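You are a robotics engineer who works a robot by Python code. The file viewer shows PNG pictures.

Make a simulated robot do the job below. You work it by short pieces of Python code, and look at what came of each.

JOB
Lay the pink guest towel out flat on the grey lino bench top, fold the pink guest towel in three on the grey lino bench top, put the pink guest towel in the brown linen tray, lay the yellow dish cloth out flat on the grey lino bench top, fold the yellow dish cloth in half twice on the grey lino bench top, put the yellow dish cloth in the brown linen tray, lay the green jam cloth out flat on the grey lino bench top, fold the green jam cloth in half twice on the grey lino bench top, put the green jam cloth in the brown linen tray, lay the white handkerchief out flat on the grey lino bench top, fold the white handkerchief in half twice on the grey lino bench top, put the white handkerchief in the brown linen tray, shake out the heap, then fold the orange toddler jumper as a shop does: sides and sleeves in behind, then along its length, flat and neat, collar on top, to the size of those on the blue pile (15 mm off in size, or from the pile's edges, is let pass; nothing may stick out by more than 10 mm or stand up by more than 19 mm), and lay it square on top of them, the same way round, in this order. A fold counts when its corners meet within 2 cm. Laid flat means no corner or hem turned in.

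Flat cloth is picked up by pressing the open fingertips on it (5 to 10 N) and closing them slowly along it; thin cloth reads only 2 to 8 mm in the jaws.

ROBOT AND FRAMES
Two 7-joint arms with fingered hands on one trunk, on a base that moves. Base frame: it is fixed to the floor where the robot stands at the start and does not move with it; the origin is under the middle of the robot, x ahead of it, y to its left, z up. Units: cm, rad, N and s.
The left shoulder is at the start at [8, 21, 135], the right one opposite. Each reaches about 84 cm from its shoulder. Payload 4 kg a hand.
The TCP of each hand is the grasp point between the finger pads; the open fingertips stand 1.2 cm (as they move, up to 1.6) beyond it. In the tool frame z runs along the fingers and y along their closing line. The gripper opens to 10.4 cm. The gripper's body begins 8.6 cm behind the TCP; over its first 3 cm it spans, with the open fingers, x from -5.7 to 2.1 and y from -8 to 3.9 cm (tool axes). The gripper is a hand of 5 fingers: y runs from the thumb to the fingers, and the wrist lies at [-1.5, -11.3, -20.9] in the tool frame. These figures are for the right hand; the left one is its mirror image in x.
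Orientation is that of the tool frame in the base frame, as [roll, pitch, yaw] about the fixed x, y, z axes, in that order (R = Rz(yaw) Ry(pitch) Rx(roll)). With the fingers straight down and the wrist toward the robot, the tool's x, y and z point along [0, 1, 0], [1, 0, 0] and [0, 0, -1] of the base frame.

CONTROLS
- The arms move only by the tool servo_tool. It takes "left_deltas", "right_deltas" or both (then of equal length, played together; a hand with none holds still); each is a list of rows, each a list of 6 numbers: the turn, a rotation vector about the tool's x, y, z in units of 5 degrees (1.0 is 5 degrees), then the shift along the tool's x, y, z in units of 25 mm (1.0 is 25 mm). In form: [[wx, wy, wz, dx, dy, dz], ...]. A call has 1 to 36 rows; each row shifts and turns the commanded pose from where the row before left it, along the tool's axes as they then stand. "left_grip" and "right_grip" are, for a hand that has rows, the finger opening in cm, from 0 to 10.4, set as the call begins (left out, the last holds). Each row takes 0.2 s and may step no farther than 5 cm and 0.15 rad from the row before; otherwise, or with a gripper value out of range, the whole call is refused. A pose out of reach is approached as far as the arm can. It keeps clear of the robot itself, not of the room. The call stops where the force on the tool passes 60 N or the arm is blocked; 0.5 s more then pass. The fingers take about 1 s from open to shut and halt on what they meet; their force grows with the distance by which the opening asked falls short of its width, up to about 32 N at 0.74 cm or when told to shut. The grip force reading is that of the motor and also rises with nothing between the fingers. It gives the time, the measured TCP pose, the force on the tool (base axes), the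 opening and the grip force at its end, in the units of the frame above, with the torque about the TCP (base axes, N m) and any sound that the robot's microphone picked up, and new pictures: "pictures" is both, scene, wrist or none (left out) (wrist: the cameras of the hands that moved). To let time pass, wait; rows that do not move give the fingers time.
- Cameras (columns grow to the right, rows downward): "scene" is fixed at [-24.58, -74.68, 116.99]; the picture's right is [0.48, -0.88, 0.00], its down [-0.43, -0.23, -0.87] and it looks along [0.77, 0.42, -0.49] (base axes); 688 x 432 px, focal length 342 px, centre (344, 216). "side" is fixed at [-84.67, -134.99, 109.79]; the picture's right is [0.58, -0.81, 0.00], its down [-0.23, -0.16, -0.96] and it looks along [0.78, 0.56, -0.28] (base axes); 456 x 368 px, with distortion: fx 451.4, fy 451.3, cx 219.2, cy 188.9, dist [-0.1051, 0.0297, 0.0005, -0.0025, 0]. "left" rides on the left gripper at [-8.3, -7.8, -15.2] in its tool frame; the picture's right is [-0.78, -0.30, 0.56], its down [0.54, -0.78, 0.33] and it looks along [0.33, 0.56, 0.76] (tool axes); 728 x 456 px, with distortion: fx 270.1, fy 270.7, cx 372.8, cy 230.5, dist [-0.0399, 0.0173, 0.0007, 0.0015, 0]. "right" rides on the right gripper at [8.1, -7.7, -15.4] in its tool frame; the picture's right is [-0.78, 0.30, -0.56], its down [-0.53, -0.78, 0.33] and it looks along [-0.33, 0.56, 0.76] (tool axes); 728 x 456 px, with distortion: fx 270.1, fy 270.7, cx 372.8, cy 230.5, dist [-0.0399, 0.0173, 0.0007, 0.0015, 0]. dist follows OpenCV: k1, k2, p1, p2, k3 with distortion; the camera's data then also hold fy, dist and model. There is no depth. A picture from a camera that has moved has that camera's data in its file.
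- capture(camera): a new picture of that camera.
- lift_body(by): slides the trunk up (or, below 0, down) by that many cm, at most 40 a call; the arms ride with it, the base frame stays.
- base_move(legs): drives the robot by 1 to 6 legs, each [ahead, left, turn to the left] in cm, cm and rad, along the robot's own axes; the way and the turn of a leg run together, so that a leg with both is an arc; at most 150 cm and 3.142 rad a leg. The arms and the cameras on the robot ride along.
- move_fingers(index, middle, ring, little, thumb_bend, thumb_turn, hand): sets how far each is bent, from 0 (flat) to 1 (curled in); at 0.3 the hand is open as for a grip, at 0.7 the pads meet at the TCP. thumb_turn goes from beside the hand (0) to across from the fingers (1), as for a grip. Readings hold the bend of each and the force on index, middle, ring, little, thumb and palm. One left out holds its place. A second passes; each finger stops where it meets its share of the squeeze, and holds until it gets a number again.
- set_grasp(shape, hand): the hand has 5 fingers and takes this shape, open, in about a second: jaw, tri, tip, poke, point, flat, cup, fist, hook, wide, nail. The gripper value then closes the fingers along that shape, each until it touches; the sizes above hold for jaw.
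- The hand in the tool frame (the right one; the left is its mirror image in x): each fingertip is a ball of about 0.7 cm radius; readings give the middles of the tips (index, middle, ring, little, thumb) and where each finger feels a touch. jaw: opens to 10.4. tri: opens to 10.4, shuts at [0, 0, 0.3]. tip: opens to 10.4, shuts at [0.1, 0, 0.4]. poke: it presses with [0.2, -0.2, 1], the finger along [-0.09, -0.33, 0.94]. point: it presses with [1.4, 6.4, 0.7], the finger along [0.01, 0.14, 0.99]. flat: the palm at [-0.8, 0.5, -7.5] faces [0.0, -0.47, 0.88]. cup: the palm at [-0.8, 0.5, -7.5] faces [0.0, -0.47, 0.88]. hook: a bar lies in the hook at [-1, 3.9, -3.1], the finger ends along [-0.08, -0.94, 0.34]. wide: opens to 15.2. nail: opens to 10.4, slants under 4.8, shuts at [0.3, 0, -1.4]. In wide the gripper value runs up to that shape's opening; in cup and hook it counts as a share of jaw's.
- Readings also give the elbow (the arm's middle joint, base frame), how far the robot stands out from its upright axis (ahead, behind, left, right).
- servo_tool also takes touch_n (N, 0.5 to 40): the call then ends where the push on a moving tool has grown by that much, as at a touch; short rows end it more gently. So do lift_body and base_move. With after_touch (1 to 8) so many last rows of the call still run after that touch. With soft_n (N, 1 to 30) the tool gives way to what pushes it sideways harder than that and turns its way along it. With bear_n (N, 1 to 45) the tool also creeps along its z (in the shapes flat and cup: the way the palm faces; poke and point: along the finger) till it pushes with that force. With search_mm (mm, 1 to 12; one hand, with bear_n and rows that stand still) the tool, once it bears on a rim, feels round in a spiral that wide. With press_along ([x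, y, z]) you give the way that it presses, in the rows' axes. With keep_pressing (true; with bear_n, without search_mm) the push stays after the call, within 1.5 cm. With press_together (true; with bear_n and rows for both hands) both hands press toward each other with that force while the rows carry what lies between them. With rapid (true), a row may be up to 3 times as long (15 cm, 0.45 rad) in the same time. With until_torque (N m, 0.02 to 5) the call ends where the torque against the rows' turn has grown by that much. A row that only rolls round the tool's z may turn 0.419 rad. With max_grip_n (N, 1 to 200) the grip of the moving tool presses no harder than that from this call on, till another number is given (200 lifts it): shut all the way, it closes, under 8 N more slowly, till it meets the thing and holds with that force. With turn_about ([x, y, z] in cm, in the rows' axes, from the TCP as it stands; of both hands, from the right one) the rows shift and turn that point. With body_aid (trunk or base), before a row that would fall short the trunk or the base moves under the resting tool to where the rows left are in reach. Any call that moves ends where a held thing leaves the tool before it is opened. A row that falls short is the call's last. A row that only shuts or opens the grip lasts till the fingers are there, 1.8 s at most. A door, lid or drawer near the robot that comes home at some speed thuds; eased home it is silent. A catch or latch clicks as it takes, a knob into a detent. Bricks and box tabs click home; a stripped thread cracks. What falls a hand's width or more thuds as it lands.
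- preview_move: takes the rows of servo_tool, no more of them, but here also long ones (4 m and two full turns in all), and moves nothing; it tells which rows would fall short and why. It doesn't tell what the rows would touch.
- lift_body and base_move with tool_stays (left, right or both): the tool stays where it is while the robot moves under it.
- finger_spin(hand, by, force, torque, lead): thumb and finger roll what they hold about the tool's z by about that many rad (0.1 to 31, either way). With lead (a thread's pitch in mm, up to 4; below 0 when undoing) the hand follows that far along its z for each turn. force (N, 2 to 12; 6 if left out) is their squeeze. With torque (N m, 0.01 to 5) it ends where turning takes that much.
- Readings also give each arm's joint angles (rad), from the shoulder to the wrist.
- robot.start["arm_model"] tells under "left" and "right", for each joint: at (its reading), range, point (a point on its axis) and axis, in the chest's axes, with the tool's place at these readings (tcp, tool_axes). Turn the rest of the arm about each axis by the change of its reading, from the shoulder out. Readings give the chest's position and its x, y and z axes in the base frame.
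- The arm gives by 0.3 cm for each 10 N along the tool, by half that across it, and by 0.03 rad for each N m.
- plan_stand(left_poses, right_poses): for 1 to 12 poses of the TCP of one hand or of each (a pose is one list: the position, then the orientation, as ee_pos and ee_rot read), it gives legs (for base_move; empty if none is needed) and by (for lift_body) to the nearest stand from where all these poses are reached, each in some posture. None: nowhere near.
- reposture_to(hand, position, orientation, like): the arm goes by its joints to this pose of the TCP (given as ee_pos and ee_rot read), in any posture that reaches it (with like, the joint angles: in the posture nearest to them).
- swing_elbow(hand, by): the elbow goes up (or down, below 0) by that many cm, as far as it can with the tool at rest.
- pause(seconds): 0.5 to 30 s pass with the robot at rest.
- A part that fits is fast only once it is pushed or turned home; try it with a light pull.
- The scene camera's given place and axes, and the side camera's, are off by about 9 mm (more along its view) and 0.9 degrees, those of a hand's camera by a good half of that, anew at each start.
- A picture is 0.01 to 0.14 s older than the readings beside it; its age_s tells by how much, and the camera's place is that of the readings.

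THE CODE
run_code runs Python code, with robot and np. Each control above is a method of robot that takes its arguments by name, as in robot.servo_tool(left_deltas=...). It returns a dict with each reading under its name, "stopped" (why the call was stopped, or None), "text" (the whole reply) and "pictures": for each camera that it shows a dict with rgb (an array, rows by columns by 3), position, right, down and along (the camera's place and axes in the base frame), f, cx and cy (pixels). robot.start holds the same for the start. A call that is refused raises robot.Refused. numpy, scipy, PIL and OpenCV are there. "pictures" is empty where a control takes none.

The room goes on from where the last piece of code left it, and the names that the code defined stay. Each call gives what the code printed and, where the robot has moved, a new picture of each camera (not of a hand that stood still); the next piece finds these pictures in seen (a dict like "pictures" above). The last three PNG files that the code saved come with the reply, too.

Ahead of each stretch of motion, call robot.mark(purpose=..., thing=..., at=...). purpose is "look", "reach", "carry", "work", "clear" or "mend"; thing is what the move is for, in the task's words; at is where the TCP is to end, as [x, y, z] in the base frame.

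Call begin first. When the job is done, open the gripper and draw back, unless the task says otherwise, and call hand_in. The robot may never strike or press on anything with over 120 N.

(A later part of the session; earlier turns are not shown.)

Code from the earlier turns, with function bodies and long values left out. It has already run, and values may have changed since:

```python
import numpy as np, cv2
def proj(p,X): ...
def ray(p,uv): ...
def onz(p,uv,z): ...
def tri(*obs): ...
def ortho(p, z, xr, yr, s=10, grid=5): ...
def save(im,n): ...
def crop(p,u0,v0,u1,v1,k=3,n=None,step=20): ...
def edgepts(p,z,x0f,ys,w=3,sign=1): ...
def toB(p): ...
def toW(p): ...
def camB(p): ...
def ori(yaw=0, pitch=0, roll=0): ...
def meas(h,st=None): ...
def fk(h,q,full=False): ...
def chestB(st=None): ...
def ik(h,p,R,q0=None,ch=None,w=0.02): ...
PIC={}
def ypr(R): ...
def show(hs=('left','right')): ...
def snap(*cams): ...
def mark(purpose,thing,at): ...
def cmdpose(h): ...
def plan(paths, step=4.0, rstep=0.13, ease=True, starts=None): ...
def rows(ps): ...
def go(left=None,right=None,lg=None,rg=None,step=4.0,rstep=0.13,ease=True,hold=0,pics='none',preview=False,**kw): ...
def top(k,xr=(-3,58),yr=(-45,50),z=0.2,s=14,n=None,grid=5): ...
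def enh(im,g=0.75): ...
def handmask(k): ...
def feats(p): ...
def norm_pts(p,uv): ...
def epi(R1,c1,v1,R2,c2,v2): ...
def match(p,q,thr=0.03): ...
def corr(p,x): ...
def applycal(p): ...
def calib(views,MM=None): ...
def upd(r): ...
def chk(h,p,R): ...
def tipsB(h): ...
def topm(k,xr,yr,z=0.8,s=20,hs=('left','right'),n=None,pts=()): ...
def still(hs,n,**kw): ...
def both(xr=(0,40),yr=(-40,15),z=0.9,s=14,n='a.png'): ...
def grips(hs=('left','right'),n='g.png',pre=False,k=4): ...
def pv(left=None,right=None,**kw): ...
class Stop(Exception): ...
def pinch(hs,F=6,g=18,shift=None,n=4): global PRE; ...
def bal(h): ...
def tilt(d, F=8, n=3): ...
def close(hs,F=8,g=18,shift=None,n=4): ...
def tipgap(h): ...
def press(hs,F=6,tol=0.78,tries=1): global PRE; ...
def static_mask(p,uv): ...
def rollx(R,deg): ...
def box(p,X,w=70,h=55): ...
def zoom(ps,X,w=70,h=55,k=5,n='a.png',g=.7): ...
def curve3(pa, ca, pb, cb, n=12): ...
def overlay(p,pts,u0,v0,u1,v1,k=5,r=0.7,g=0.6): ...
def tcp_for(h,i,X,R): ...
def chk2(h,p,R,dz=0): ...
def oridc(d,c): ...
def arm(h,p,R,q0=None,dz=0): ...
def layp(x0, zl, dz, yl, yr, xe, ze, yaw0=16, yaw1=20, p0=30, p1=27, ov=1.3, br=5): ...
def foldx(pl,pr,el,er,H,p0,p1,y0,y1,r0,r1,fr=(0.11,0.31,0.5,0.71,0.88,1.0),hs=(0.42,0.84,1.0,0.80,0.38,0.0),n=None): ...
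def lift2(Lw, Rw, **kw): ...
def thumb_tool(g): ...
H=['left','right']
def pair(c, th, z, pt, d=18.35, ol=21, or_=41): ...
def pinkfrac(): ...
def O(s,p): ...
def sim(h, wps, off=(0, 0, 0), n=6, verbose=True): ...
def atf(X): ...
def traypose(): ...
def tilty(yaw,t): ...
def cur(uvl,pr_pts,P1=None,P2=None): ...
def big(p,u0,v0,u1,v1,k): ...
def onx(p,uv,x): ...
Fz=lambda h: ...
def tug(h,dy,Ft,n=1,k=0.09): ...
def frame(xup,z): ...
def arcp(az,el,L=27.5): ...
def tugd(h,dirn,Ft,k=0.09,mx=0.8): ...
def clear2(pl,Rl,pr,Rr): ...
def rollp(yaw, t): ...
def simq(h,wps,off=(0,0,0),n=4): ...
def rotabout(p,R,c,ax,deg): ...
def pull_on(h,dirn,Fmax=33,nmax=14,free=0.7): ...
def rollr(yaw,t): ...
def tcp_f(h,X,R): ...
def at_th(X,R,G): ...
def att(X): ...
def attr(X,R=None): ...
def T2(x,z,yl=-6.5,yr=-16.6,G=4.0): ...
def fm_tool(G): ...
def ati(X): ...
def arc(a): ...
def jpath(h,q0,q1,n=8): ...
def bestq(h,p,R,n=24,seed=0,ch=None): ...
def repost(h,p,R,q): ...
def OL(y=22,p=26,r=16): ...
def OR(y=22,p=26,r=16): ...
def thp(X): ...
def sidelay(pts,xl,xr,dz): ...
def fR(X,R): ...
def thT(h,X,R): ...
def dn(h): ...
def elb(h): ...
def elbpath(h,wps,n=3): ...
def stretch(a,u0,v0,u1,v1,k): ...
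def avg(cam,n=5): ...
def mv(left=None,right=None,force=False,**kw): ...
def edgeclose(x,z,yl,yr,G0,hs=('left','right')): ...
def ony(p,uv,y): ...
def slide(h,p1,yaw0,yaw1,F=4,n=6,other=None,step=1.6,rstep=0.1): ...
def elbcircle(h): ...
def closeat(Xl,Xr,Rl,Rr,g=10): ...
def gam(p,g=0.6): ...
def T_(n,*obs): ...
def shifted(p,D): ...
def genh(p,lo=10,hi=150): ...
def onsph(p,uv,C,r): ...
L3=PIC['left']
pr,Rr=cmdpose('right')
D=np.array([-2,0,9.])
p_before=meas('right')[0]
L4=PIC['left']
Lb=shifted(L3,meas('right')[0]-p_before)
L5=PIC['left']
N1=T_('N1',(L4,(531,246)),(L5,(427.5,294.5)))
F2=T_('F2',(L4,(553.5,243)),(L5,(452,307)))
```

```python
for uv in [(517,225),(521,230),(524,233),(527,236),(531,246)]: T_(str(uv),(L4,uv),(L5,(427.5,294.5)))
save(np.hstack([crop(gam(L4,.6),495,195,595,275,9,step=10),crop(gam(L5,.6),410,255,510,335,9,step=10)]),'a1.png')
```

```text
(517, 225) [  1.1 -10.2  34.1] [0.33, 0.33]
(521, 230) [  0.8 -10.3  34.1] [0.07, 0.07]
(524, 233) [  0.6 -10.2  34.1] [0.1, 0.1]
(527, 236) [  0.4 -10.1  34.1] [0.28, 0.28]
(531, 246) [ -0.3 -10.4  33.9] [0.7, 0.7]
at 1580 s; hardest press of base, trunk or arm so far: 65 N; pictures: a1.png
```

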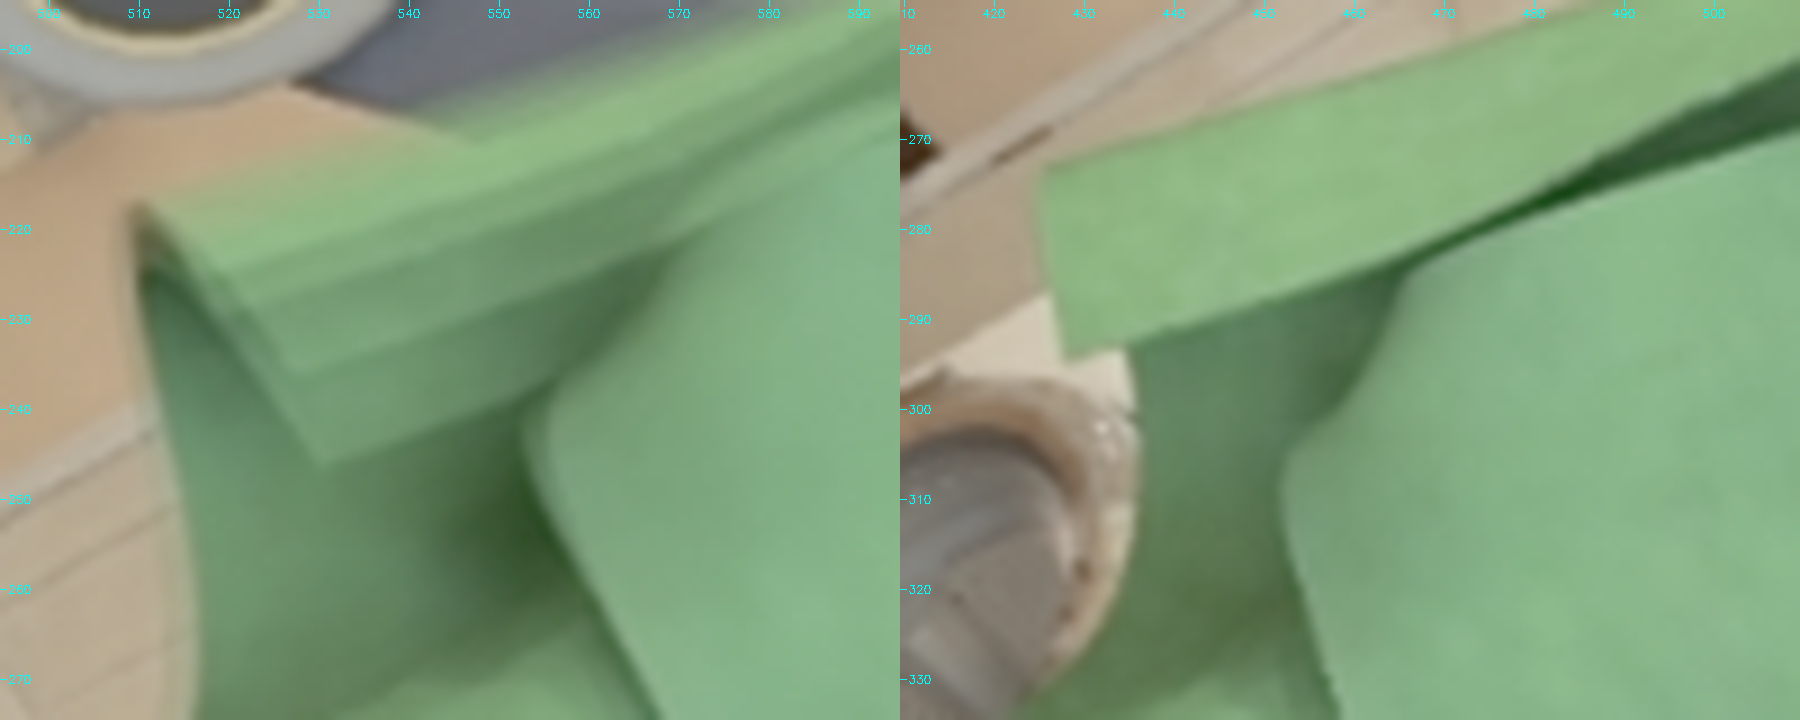

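```python
Rl=rollp(-10,85); X=np.array([1.15,-11.2,35.3])
w=[([5,-4,35.2],rollp(-30,85)),(X-Rl[:,2]*4.5-[0,0,0.6],Rl),(X,Rl)]
print(simq('left',w),elbpath('left',w)[-1].round(0))
mv(left=w,lg=1.7,step=1.5,hold=4)
snap('left','right'); save(np.hstack([crop(gam(PIC['left'],.6),330,200,490,360,6,step=10),crop(gam(PIC['right'],.5),200,296,360,456,6,step=10)]),'a1.png')
```

```text
(0.0, np.float64(0.06), array([-35.,  12.,  28.]), array([-0.02, -0.17,  0.01,  1.93,  1.4 , -1.11,  0.19])) [  1.  21. -29.]
at 1584 s; hardest press of base, trunk or arm so far: 65 N; pictures: scene, left, side, a1.png
```

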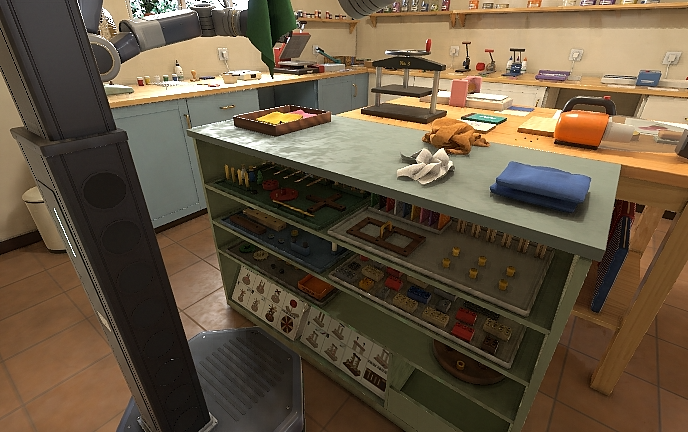

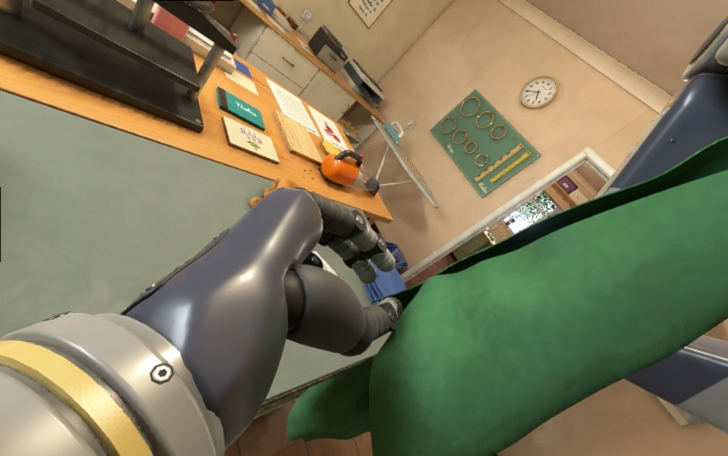

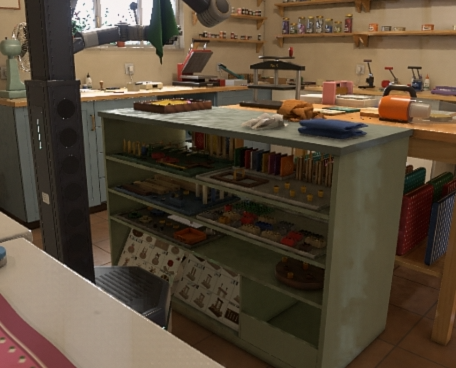

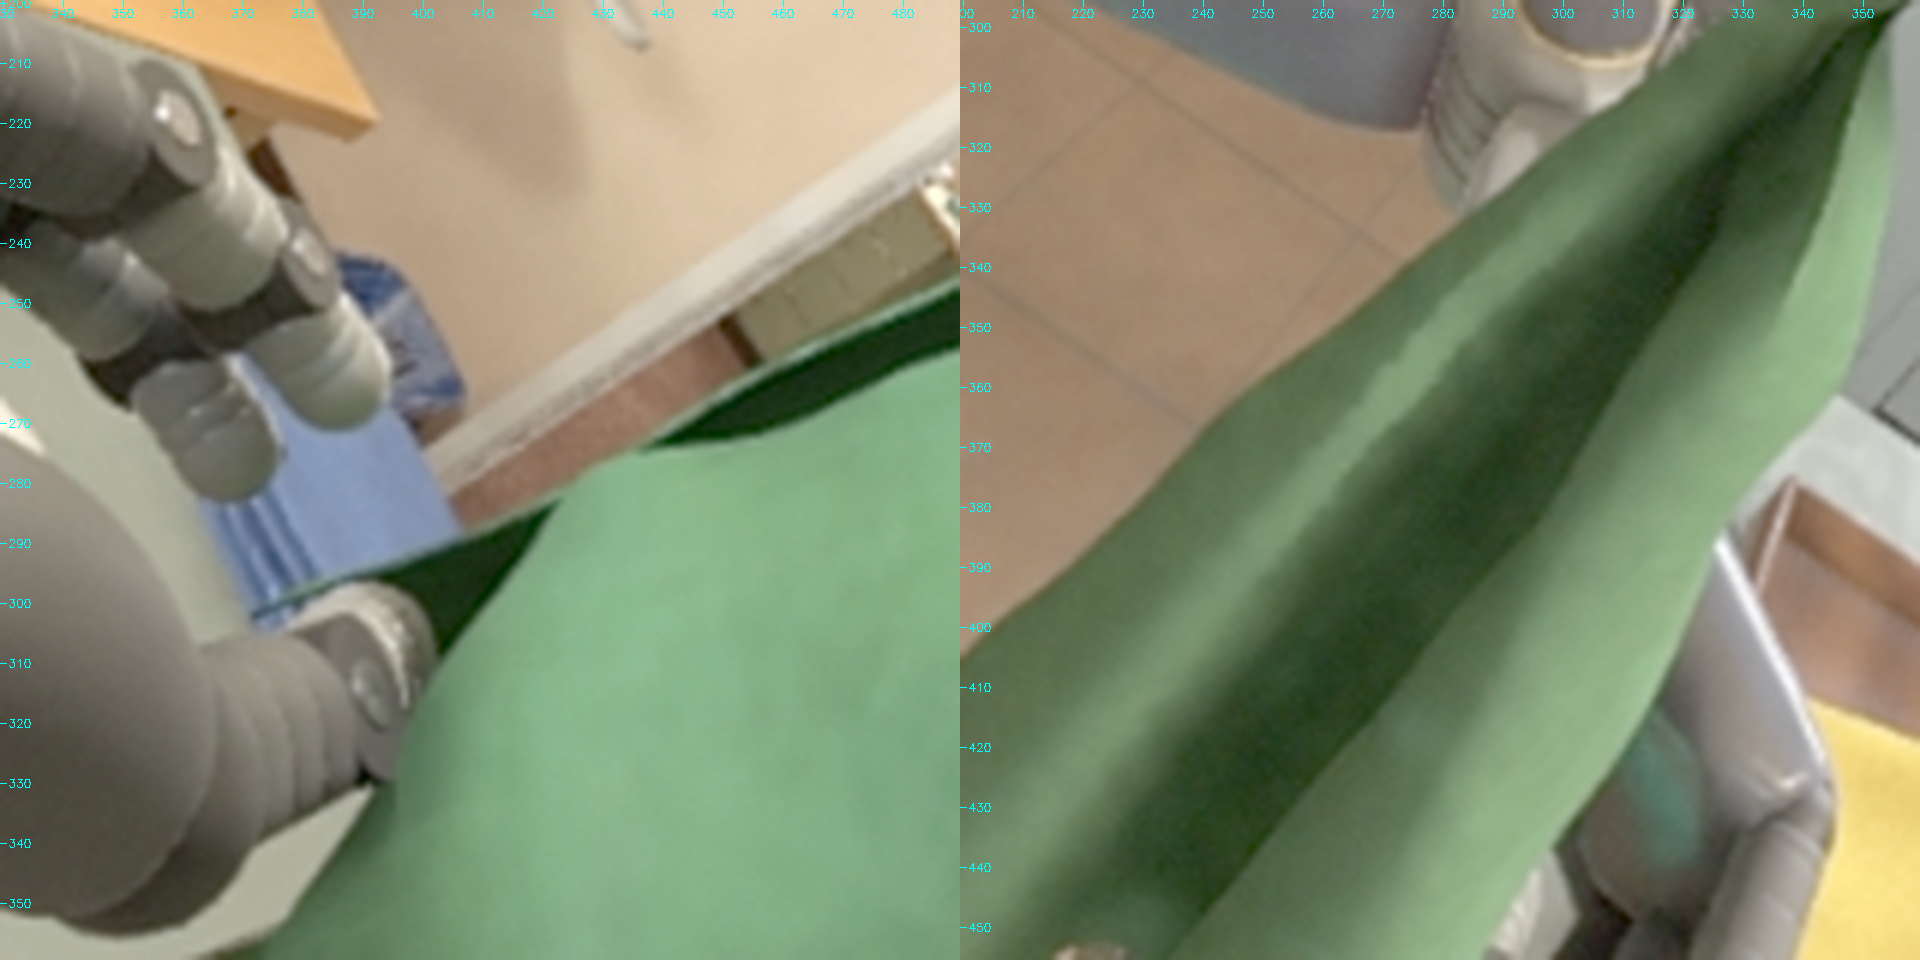

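```python
def ontool(h,uv,ax,val,p=None):
    P,R=meas(h); c,v=ray(p or PIC[h],uv); c=R.T@(c-P); v=R.T@v; return c+v*(val-c[ax])/v[ax]
for y in (-0.8,-0.5,-0.2): print(y,ontool('left',(371,302),1,y).round(1),ontool('left',(405,289),1,y).round(1))
p,R=cmdpose('left')
mv(left=[(p+R@np.array([-0.2,-0.3,0.2]),R)],step=0.3,lg=0,max_grip_n=10,hold=7,ease=False); print(tipgap('left'))
mv(left=[(p+[4,2,2.0],rollp(-20,80))],step=1.5,hold=3); print(tipgap('left'),Fz('left').round(1))
snap('left','right'); save(gam(PIC['left'],.6)['rgb'],'a1.png')
```

```text
-0.8 [ 1.1 -0.8 -0.2] [-1.1 -0.8  0.9]
-0.5 [ 1.5 -0.5  0.5] [-0.8 -0.5  1.7]
-0.2 [ 1.9 -0.2  1.3] [-0.5 -0.2  2.5]
[0.71, 0.69]
[0.79, 0.48] [ 0.   0.4 -0.5]
at 1589 s; hardest press of base, trunk or arm so far: 65 N; pictures: scene, left, side, a1.png
```

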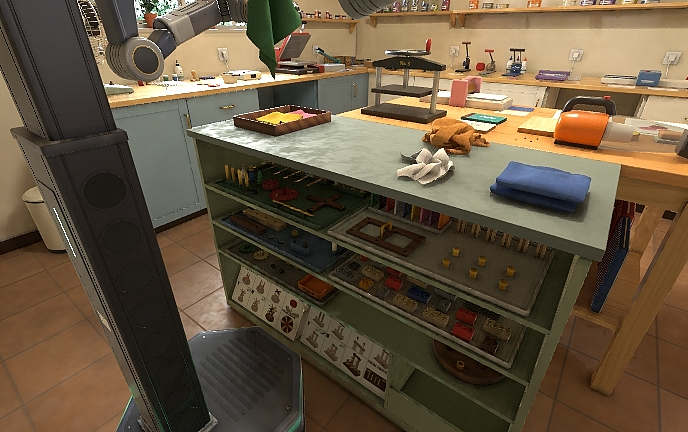

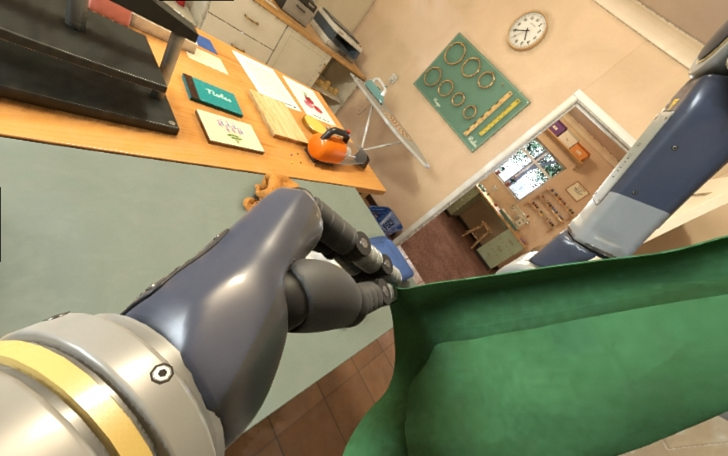

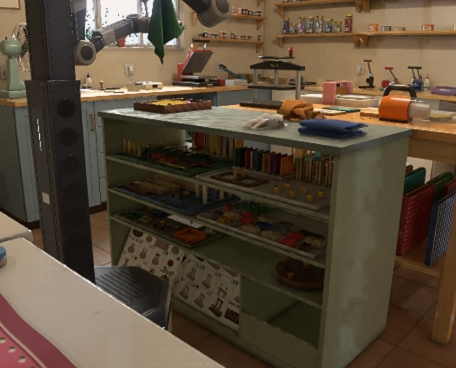

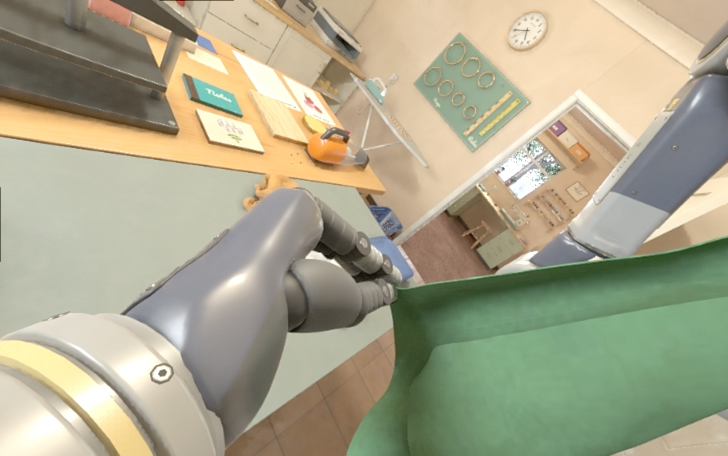

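```python
pl,Rl=cmdpose('left'); pr,Rr=cmdpose('right'); print(np.linalg.norm(pl-pr))
Lw=[];Rw=[]
for a,c,yl_,t,yr_,pt in [(52,(4,-7,46),-35,62,100,30),(26,(9,-3,42),-52,35,98,24),(0,(14,1,38),-66,10,96,18)]:
    u=np.array([np.cos(np.radians(a)),0,-np.sin(np.radians(a))])*10.9; c=np.array(c,float)
    Lw.append((c+u,rollp(yl_,t))); Rw.append((c-u,ori(yr_,pt,0)))
print(simq('left',Lw),simq('right',Rw),[round(clear2(*l,*r)[0],1) for l,r in zip(Lw,Rw)])
mark('work','green jam cloth',[25,1,38])
mv(left=Lw,right=Rw,step=2.5,hold=8); show(H); print(tipgap('left'),tipgap('right'))
snap('left','right'); save(np.vstack([gam(PIC['left'],.6)['rgb'],gam(PIC['right'],.6)['rgb']]),'a1.png')
```

```text
22.188321252406627
(0.0, np.float64(0.22), array([-2., 17., 45.]), array([ 0.17,  1.21, -0.35,  0.82,  0.99, -1.72, -0.8 ])) (0.0, np.float64(0.32), array([ -8., -34.,  35.]), array([ 0.11,  0.81, -0.72,  1.64,  1.29, -1.47, -0.65])) [np.float64(12.0), np.float64(9.6), np.float64(8.7)]
left p [25.1   1.2  37.94] ypr [-66.2   0.3  -9.5] F [-3.5 -1.1 -0.5] gap 0.01 gf 10.1 ff [0.0, 0.1, 0.0, 0.1, 0.1, 0.0] elb [-2. 17. 44.]
right p [ 3.31  1.17 37.97] ypr [95.9 18.  -0.3] F [2.7 0.5 0.1] gap 0.0 gf 10.4 ff [0.0, 0.0, 0.0, 0.1, 0.0, 0.0] elb [ -9. -34.  35.]
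[0.81, 0.43] [0.46, 0.37]
at 1594 s; hardest press of base, trunk or arm so far: 65 N; pictures: scene, right, left, side, a1.png
```

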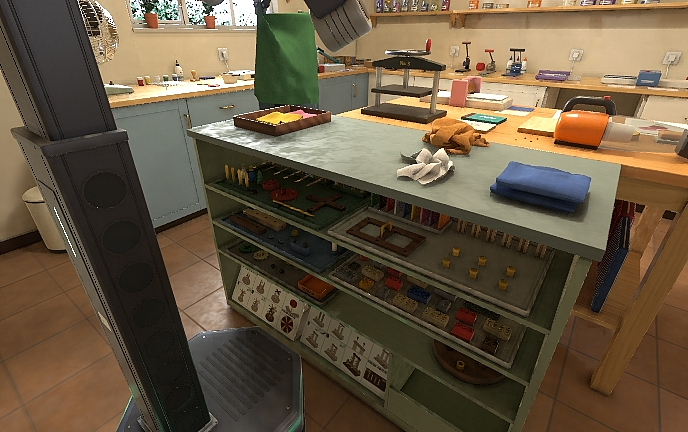

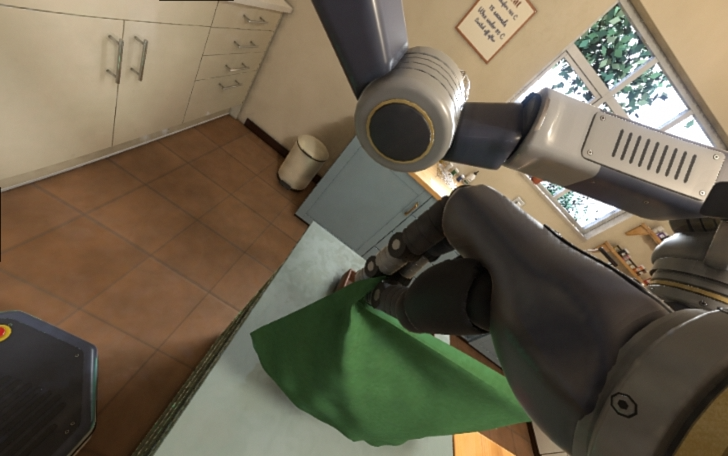

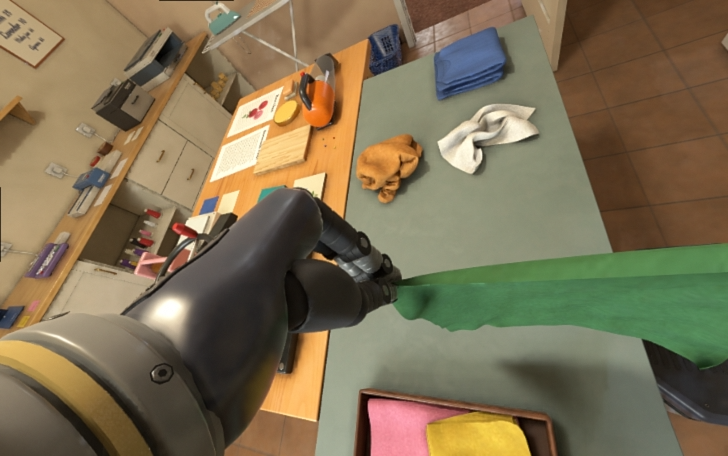

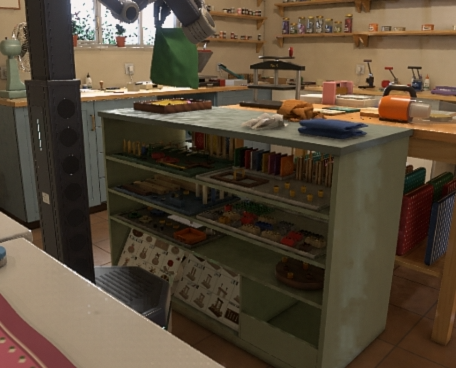

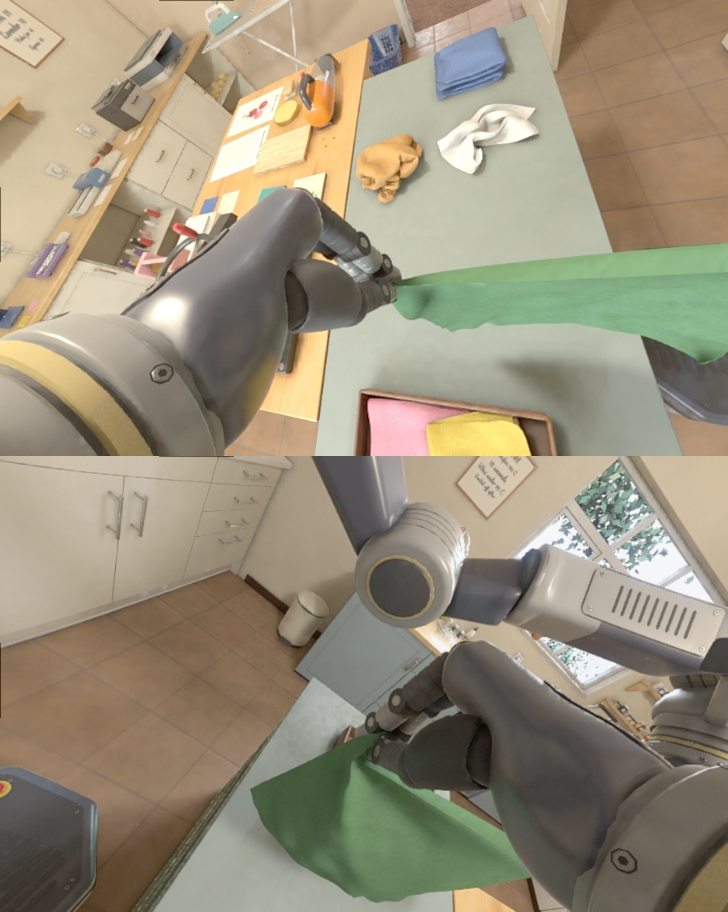

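```python
L2,R2=PIC['left'],PIC['right']; snap('scene','side'); S_,D_=PIC['scene'],PIC['side']
save(np.vstack([crop(gam(L2,.6),385,260,545,350,9,step=10),crop(gam(R2,.55),240,315,400,455,9,step=10)[:900]]),'a1.png')
save(np.hstack([crop(genh(S_,5,130),245,0,330,120,8,step=10),crop(genh(D_,5,110),140,0,210,120,8,step=10)]),'b1.png')
for uv in [(252,335),(262,367),(300,405),(345,437),(375,445),(410,440)]: print(uv,[onz(R2,uv,z).round(1).tolist() for z in (14,15)])
```

```text
(252, 335) [[0.7, 5.1, 14.0], [0.6, 4.7, 15.0]]
(262, 367) [[3.8, 2.4, 14.0], [3.6, 2.0, 15.0]]
(300, 405) [[10.2, 0.7, 14.0], [9.8, 0.4, 15.0]]
(345, 437) [[17.6, -0.2, 14.0], [17.0, -0.5, 15.0]]
(375, 445) [[22.5, 0.6, 14.0], [21.7, 0.3, 15.0]]
(410, 440) [[28.7, 3.2, 14.0], [27.8, 2.8, 15.0]]
at 1594 s; hardest press of base, trunk or arm so far: 65 N; pictures: a1.png, b1.png
```

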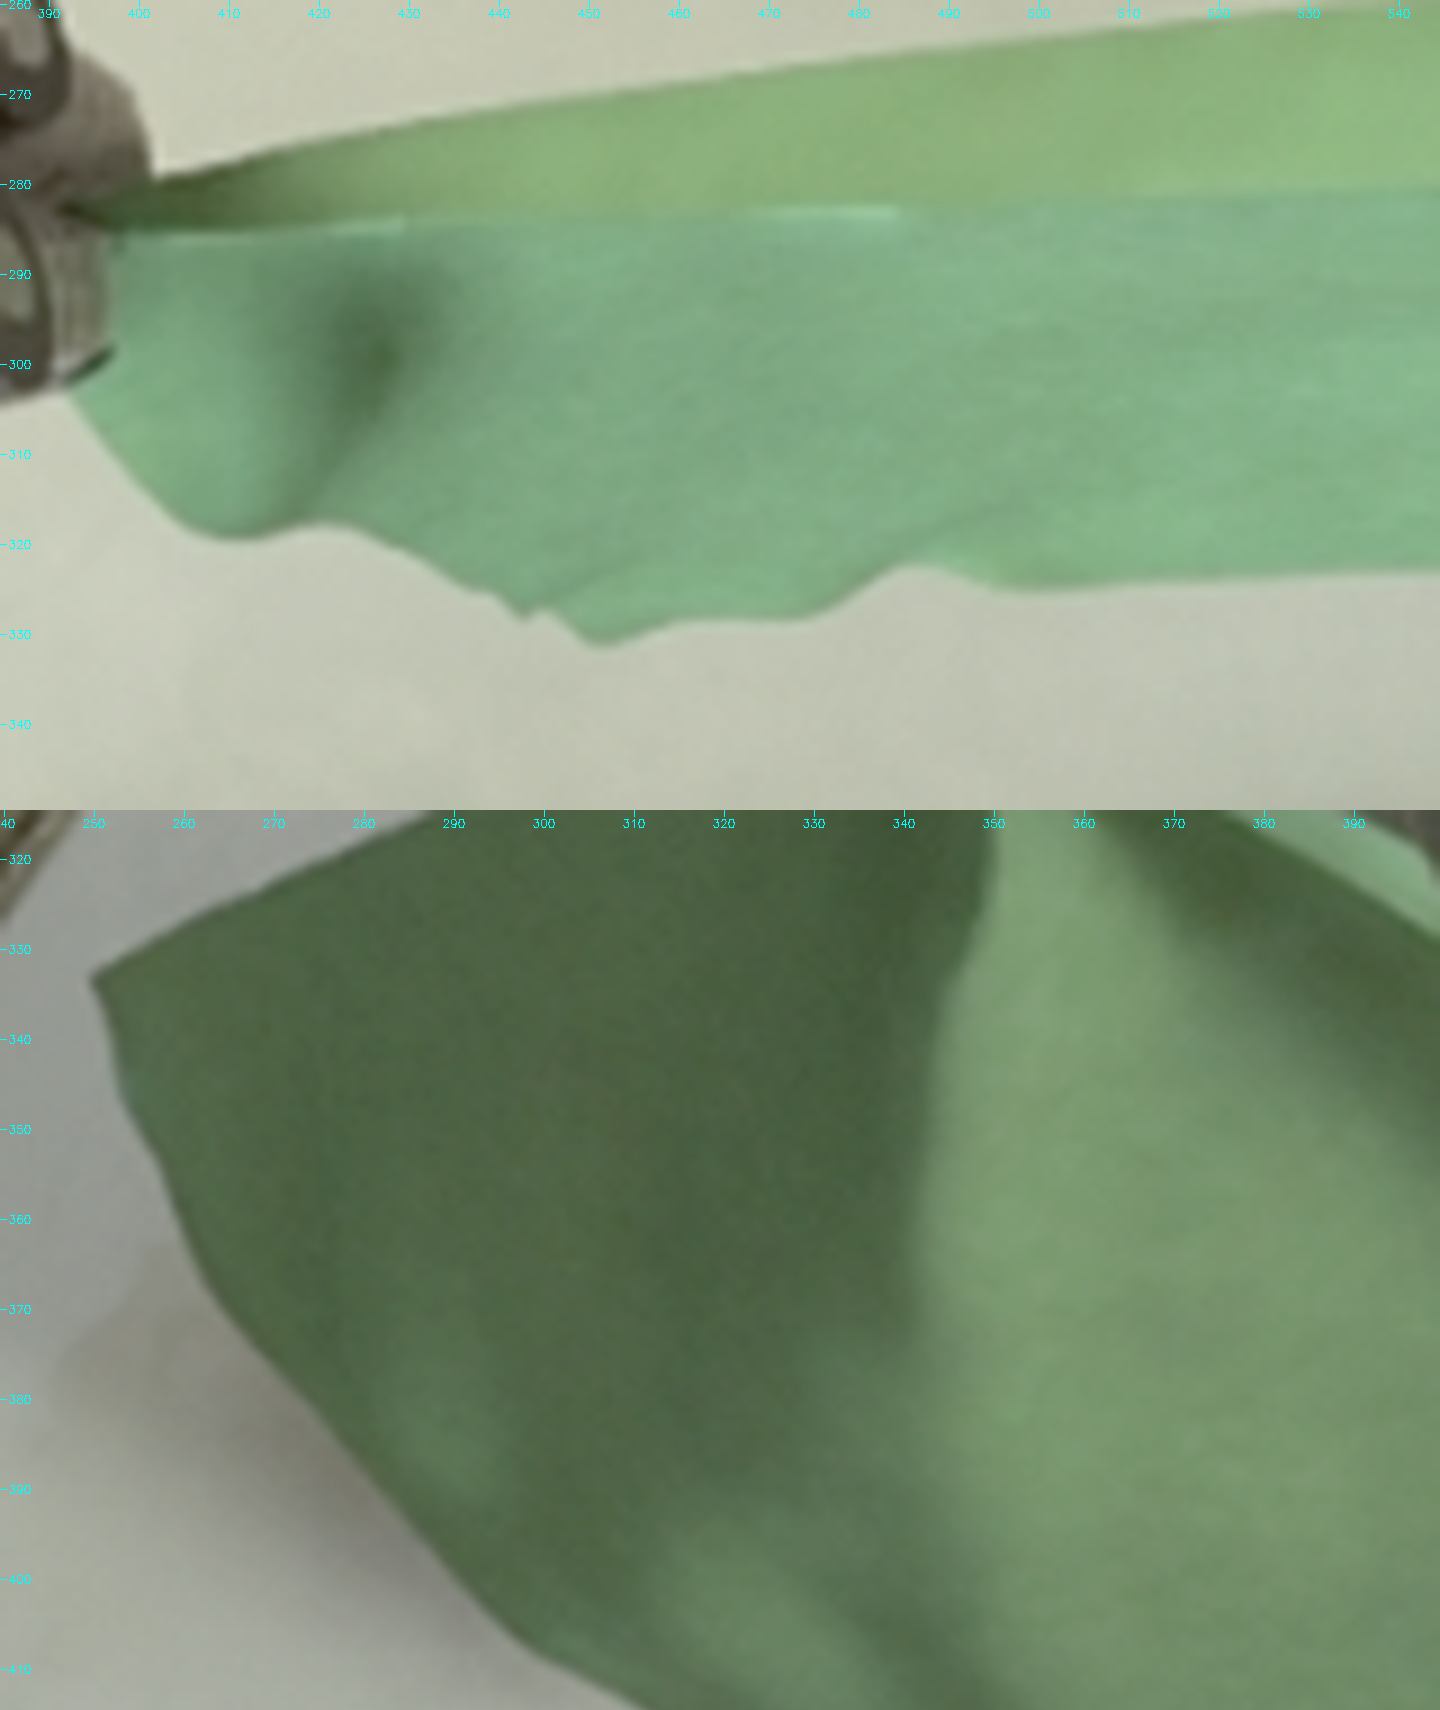

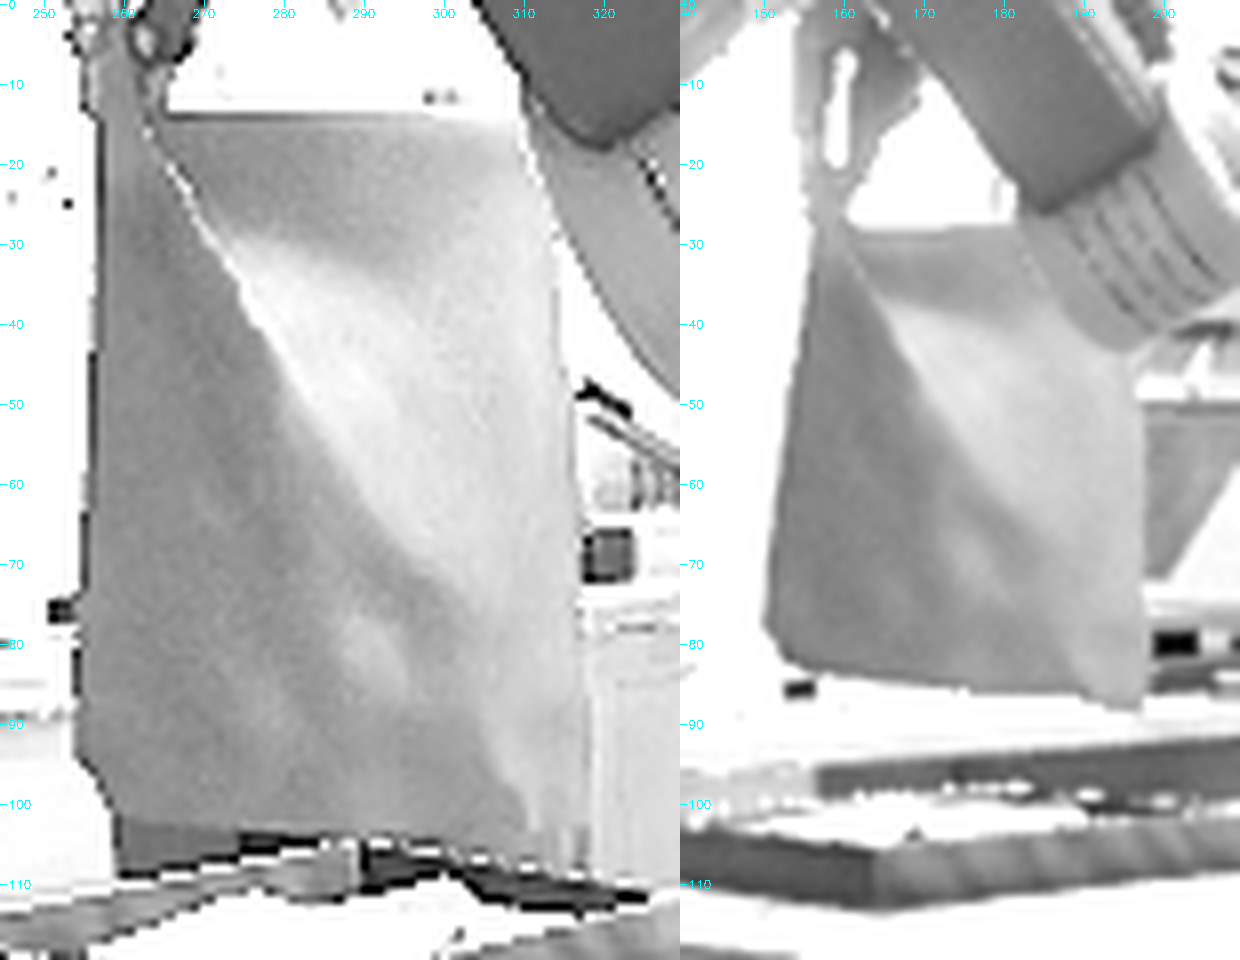

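```python
OLg,ORg=rollp(-66,10),ori(96,18,0)
def SL(pts,xl=26.2,xr=5.0): return [([xl,y,z],OLg) for y,z in pts],[([xr,y,z],ORg) for y,z in pts]
Lw,Rw=SL([(5,38)]); mv(left=Lw,right=Rw,step=1.5)
upd(robot.lift_body(by=-11)); print(chestB()[0].round(1)); show(H)
Lw,Rw=SL([(4,26),(1,24.9),(-4,24.0),(-7,23.0),(-18,11),(-25,3.8)]); print(simq('left',Lw),simq('right',Rw))
mv(left=Lw[:4],right=Rw[:4],step=2.0)
snap('left','right','scene'); save(np.vstack([gam(PIC['left'],.6)['rgb'],gam(PIC['right'],.6)['rgb']]),'a1.png')
```

```text
[-36.5  -9.3  46.4]
left p [25.98  4.86 27.2 ] ypr [-65.9  -0.  -10.6] F [-1.1 -0.1  0.4] gap 0.01 gf 10.0 ff [0.1, 0.0, 0.0, 0.1, 0.1, 0.1] elb [-1. 18. 35.]
right p [ 4.82  4.93 27.13] ypr [95.9 17.6  0.3] F [0.8 0.7 0.6] gap 0.0 gf 10.3 ff [0.1, 0.0, 0.1, 0.1, 0.0, 0.1] elb [ -6. -32.  26.]
(3.3, np.float64(0.0), array([-4.,  1., 33.]), array([-0.42,  1.19, -0.11,  0.03,  0.79, -0.86, -1.01])) (0.0, np.float64(0.26), array([-22., -39.,  18.]), array([ 0.77,  0.43, -0.71,  1.22,  1.23, -1.75, -1.71]))
at 1601 s; hardest press of base, trunk or arm so far: 65 N; pictures: scene, right, left, side, a1.png
```

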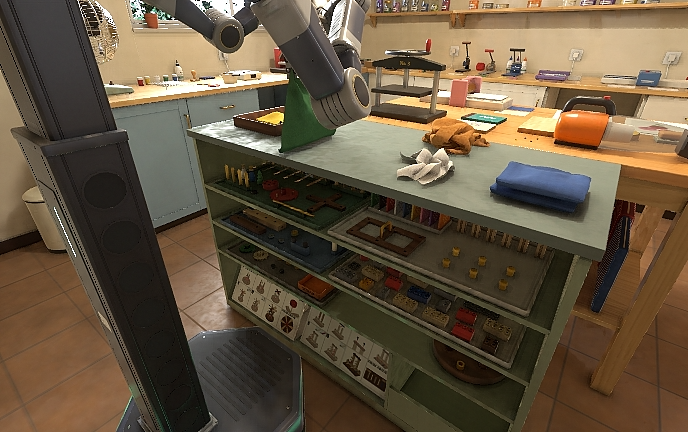

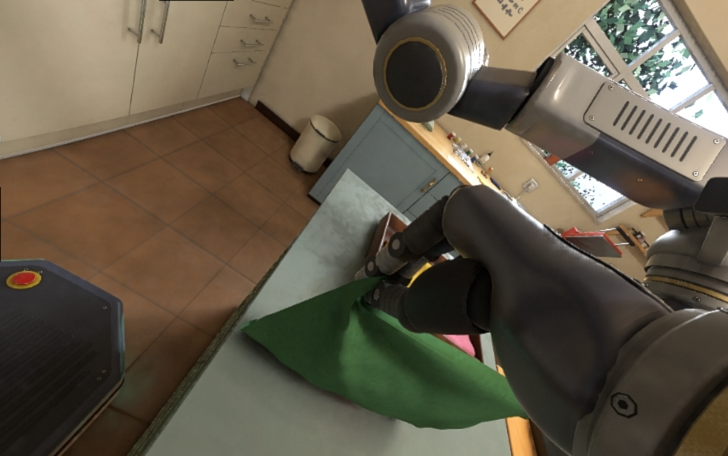

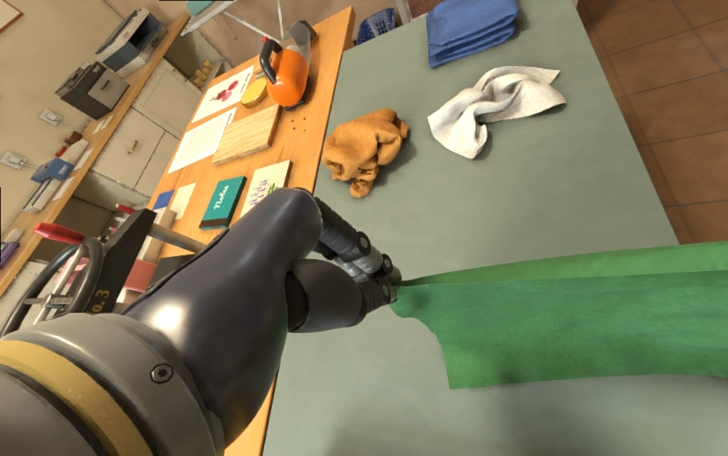

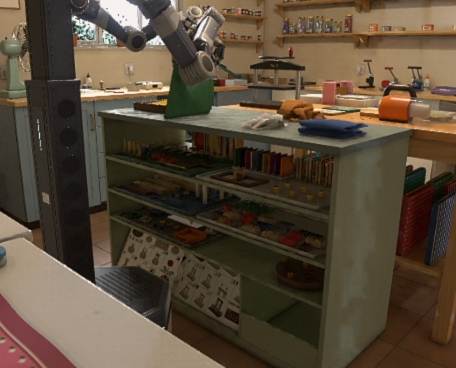

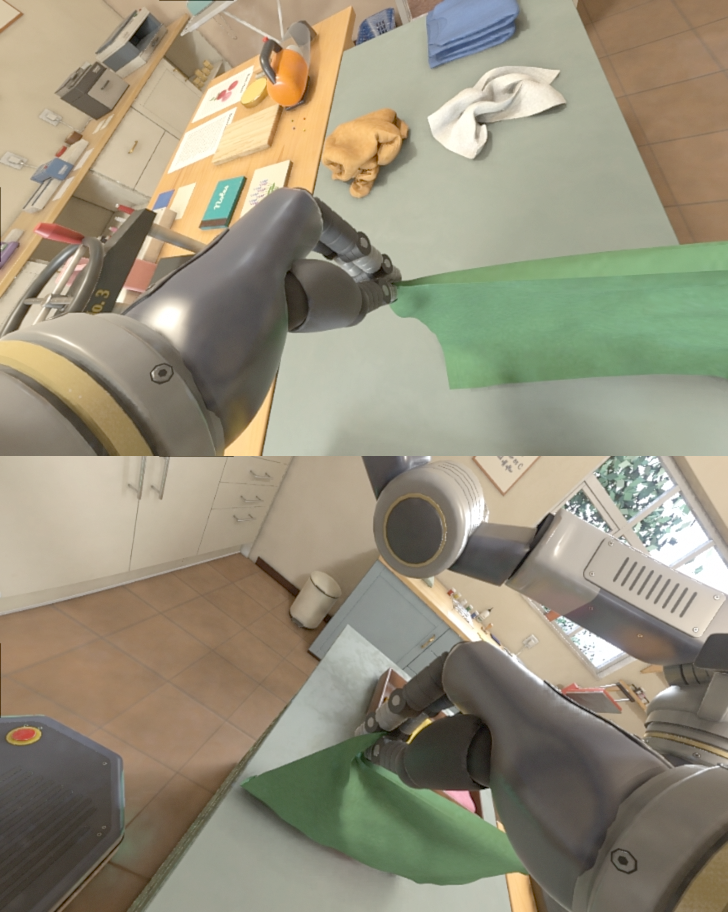

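```python
print(onz(PIC['left'],(450,389),0.8).round(1),onz(PIC['right'],(242,330),0.8).round(1))
OL2=ori(-60,4,0); OR2=ori(92,14,0)
Lw=[([26.2,-12,17.5],ori(-63,2,-6)),([26.2,-18.5,9.5],OL2),([26.2,-23.0,4.4],OL2),([26.2,-24.5,3.3],OL2)]
Rw=[([5,-12,17.5],ori(94,16,0)),([5,-18.5,9.5],OR2),([5,-23.0,4.4],OR2),([5,-24.5,3.3],OR2)]
print(simq('left',Lw,(0,0,0))[:3],simq('left',Lw,(0,-8,0))[:3],simq('right',Rw,(0,-8,0))[:3])
if simq('left',Lw)[0]>0.05: upd(robot.base_move(legs=[[0,-8,0]],tool_stays='both'))
mark('work','green jam cloth',[15,-24.5,3.3])
mv(left=Lw,right=Rw,step=2.0,hold=1); show(H)
snap('left','right'); save(np.vstack([gam(PIC['left'],.6)['rgb'],gam(PIC['right'],.6)['rgb']]),'a1.png'); both((-2,34),(-32,8),z=0.8,s=20,n='b1.png')
```

```text
[25.7  0.8  0.8] [ 0.7 -4.1  0.8]
(0.0, np.float64(0.03), array([-4.,  1., 32.])) (0.0, np.float64(0.42), array([-6., -0., 27.])) (0.0, np.float64(0.47), array([-23., -44.,  18.]))
left p [ 26.23 -24.64   3.3 ] ypr [-60.4   4.   -0.1] F [-1.8  0.4  0.1] gap 0.01 gf 10.2 ff [0.0, 0.1, 0.0, 0.1, 0.0, 0.0] elb [-5.  1. 32.]
right p [  5.01 -24.43   3.39] ypr [92.2 14.4  0.1] F [1.5 0.1 0. ] gap 0.0 gf 10.5 ff [0.0, 0.0, 0.0, 0.0, 0.0, 0.0] elb [-23. -38.  18.]
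at 1604 s; hardest press of base, trunk or arm so far: 65 N; pictures: scene, right, left, side, a1.png, b1.png
```

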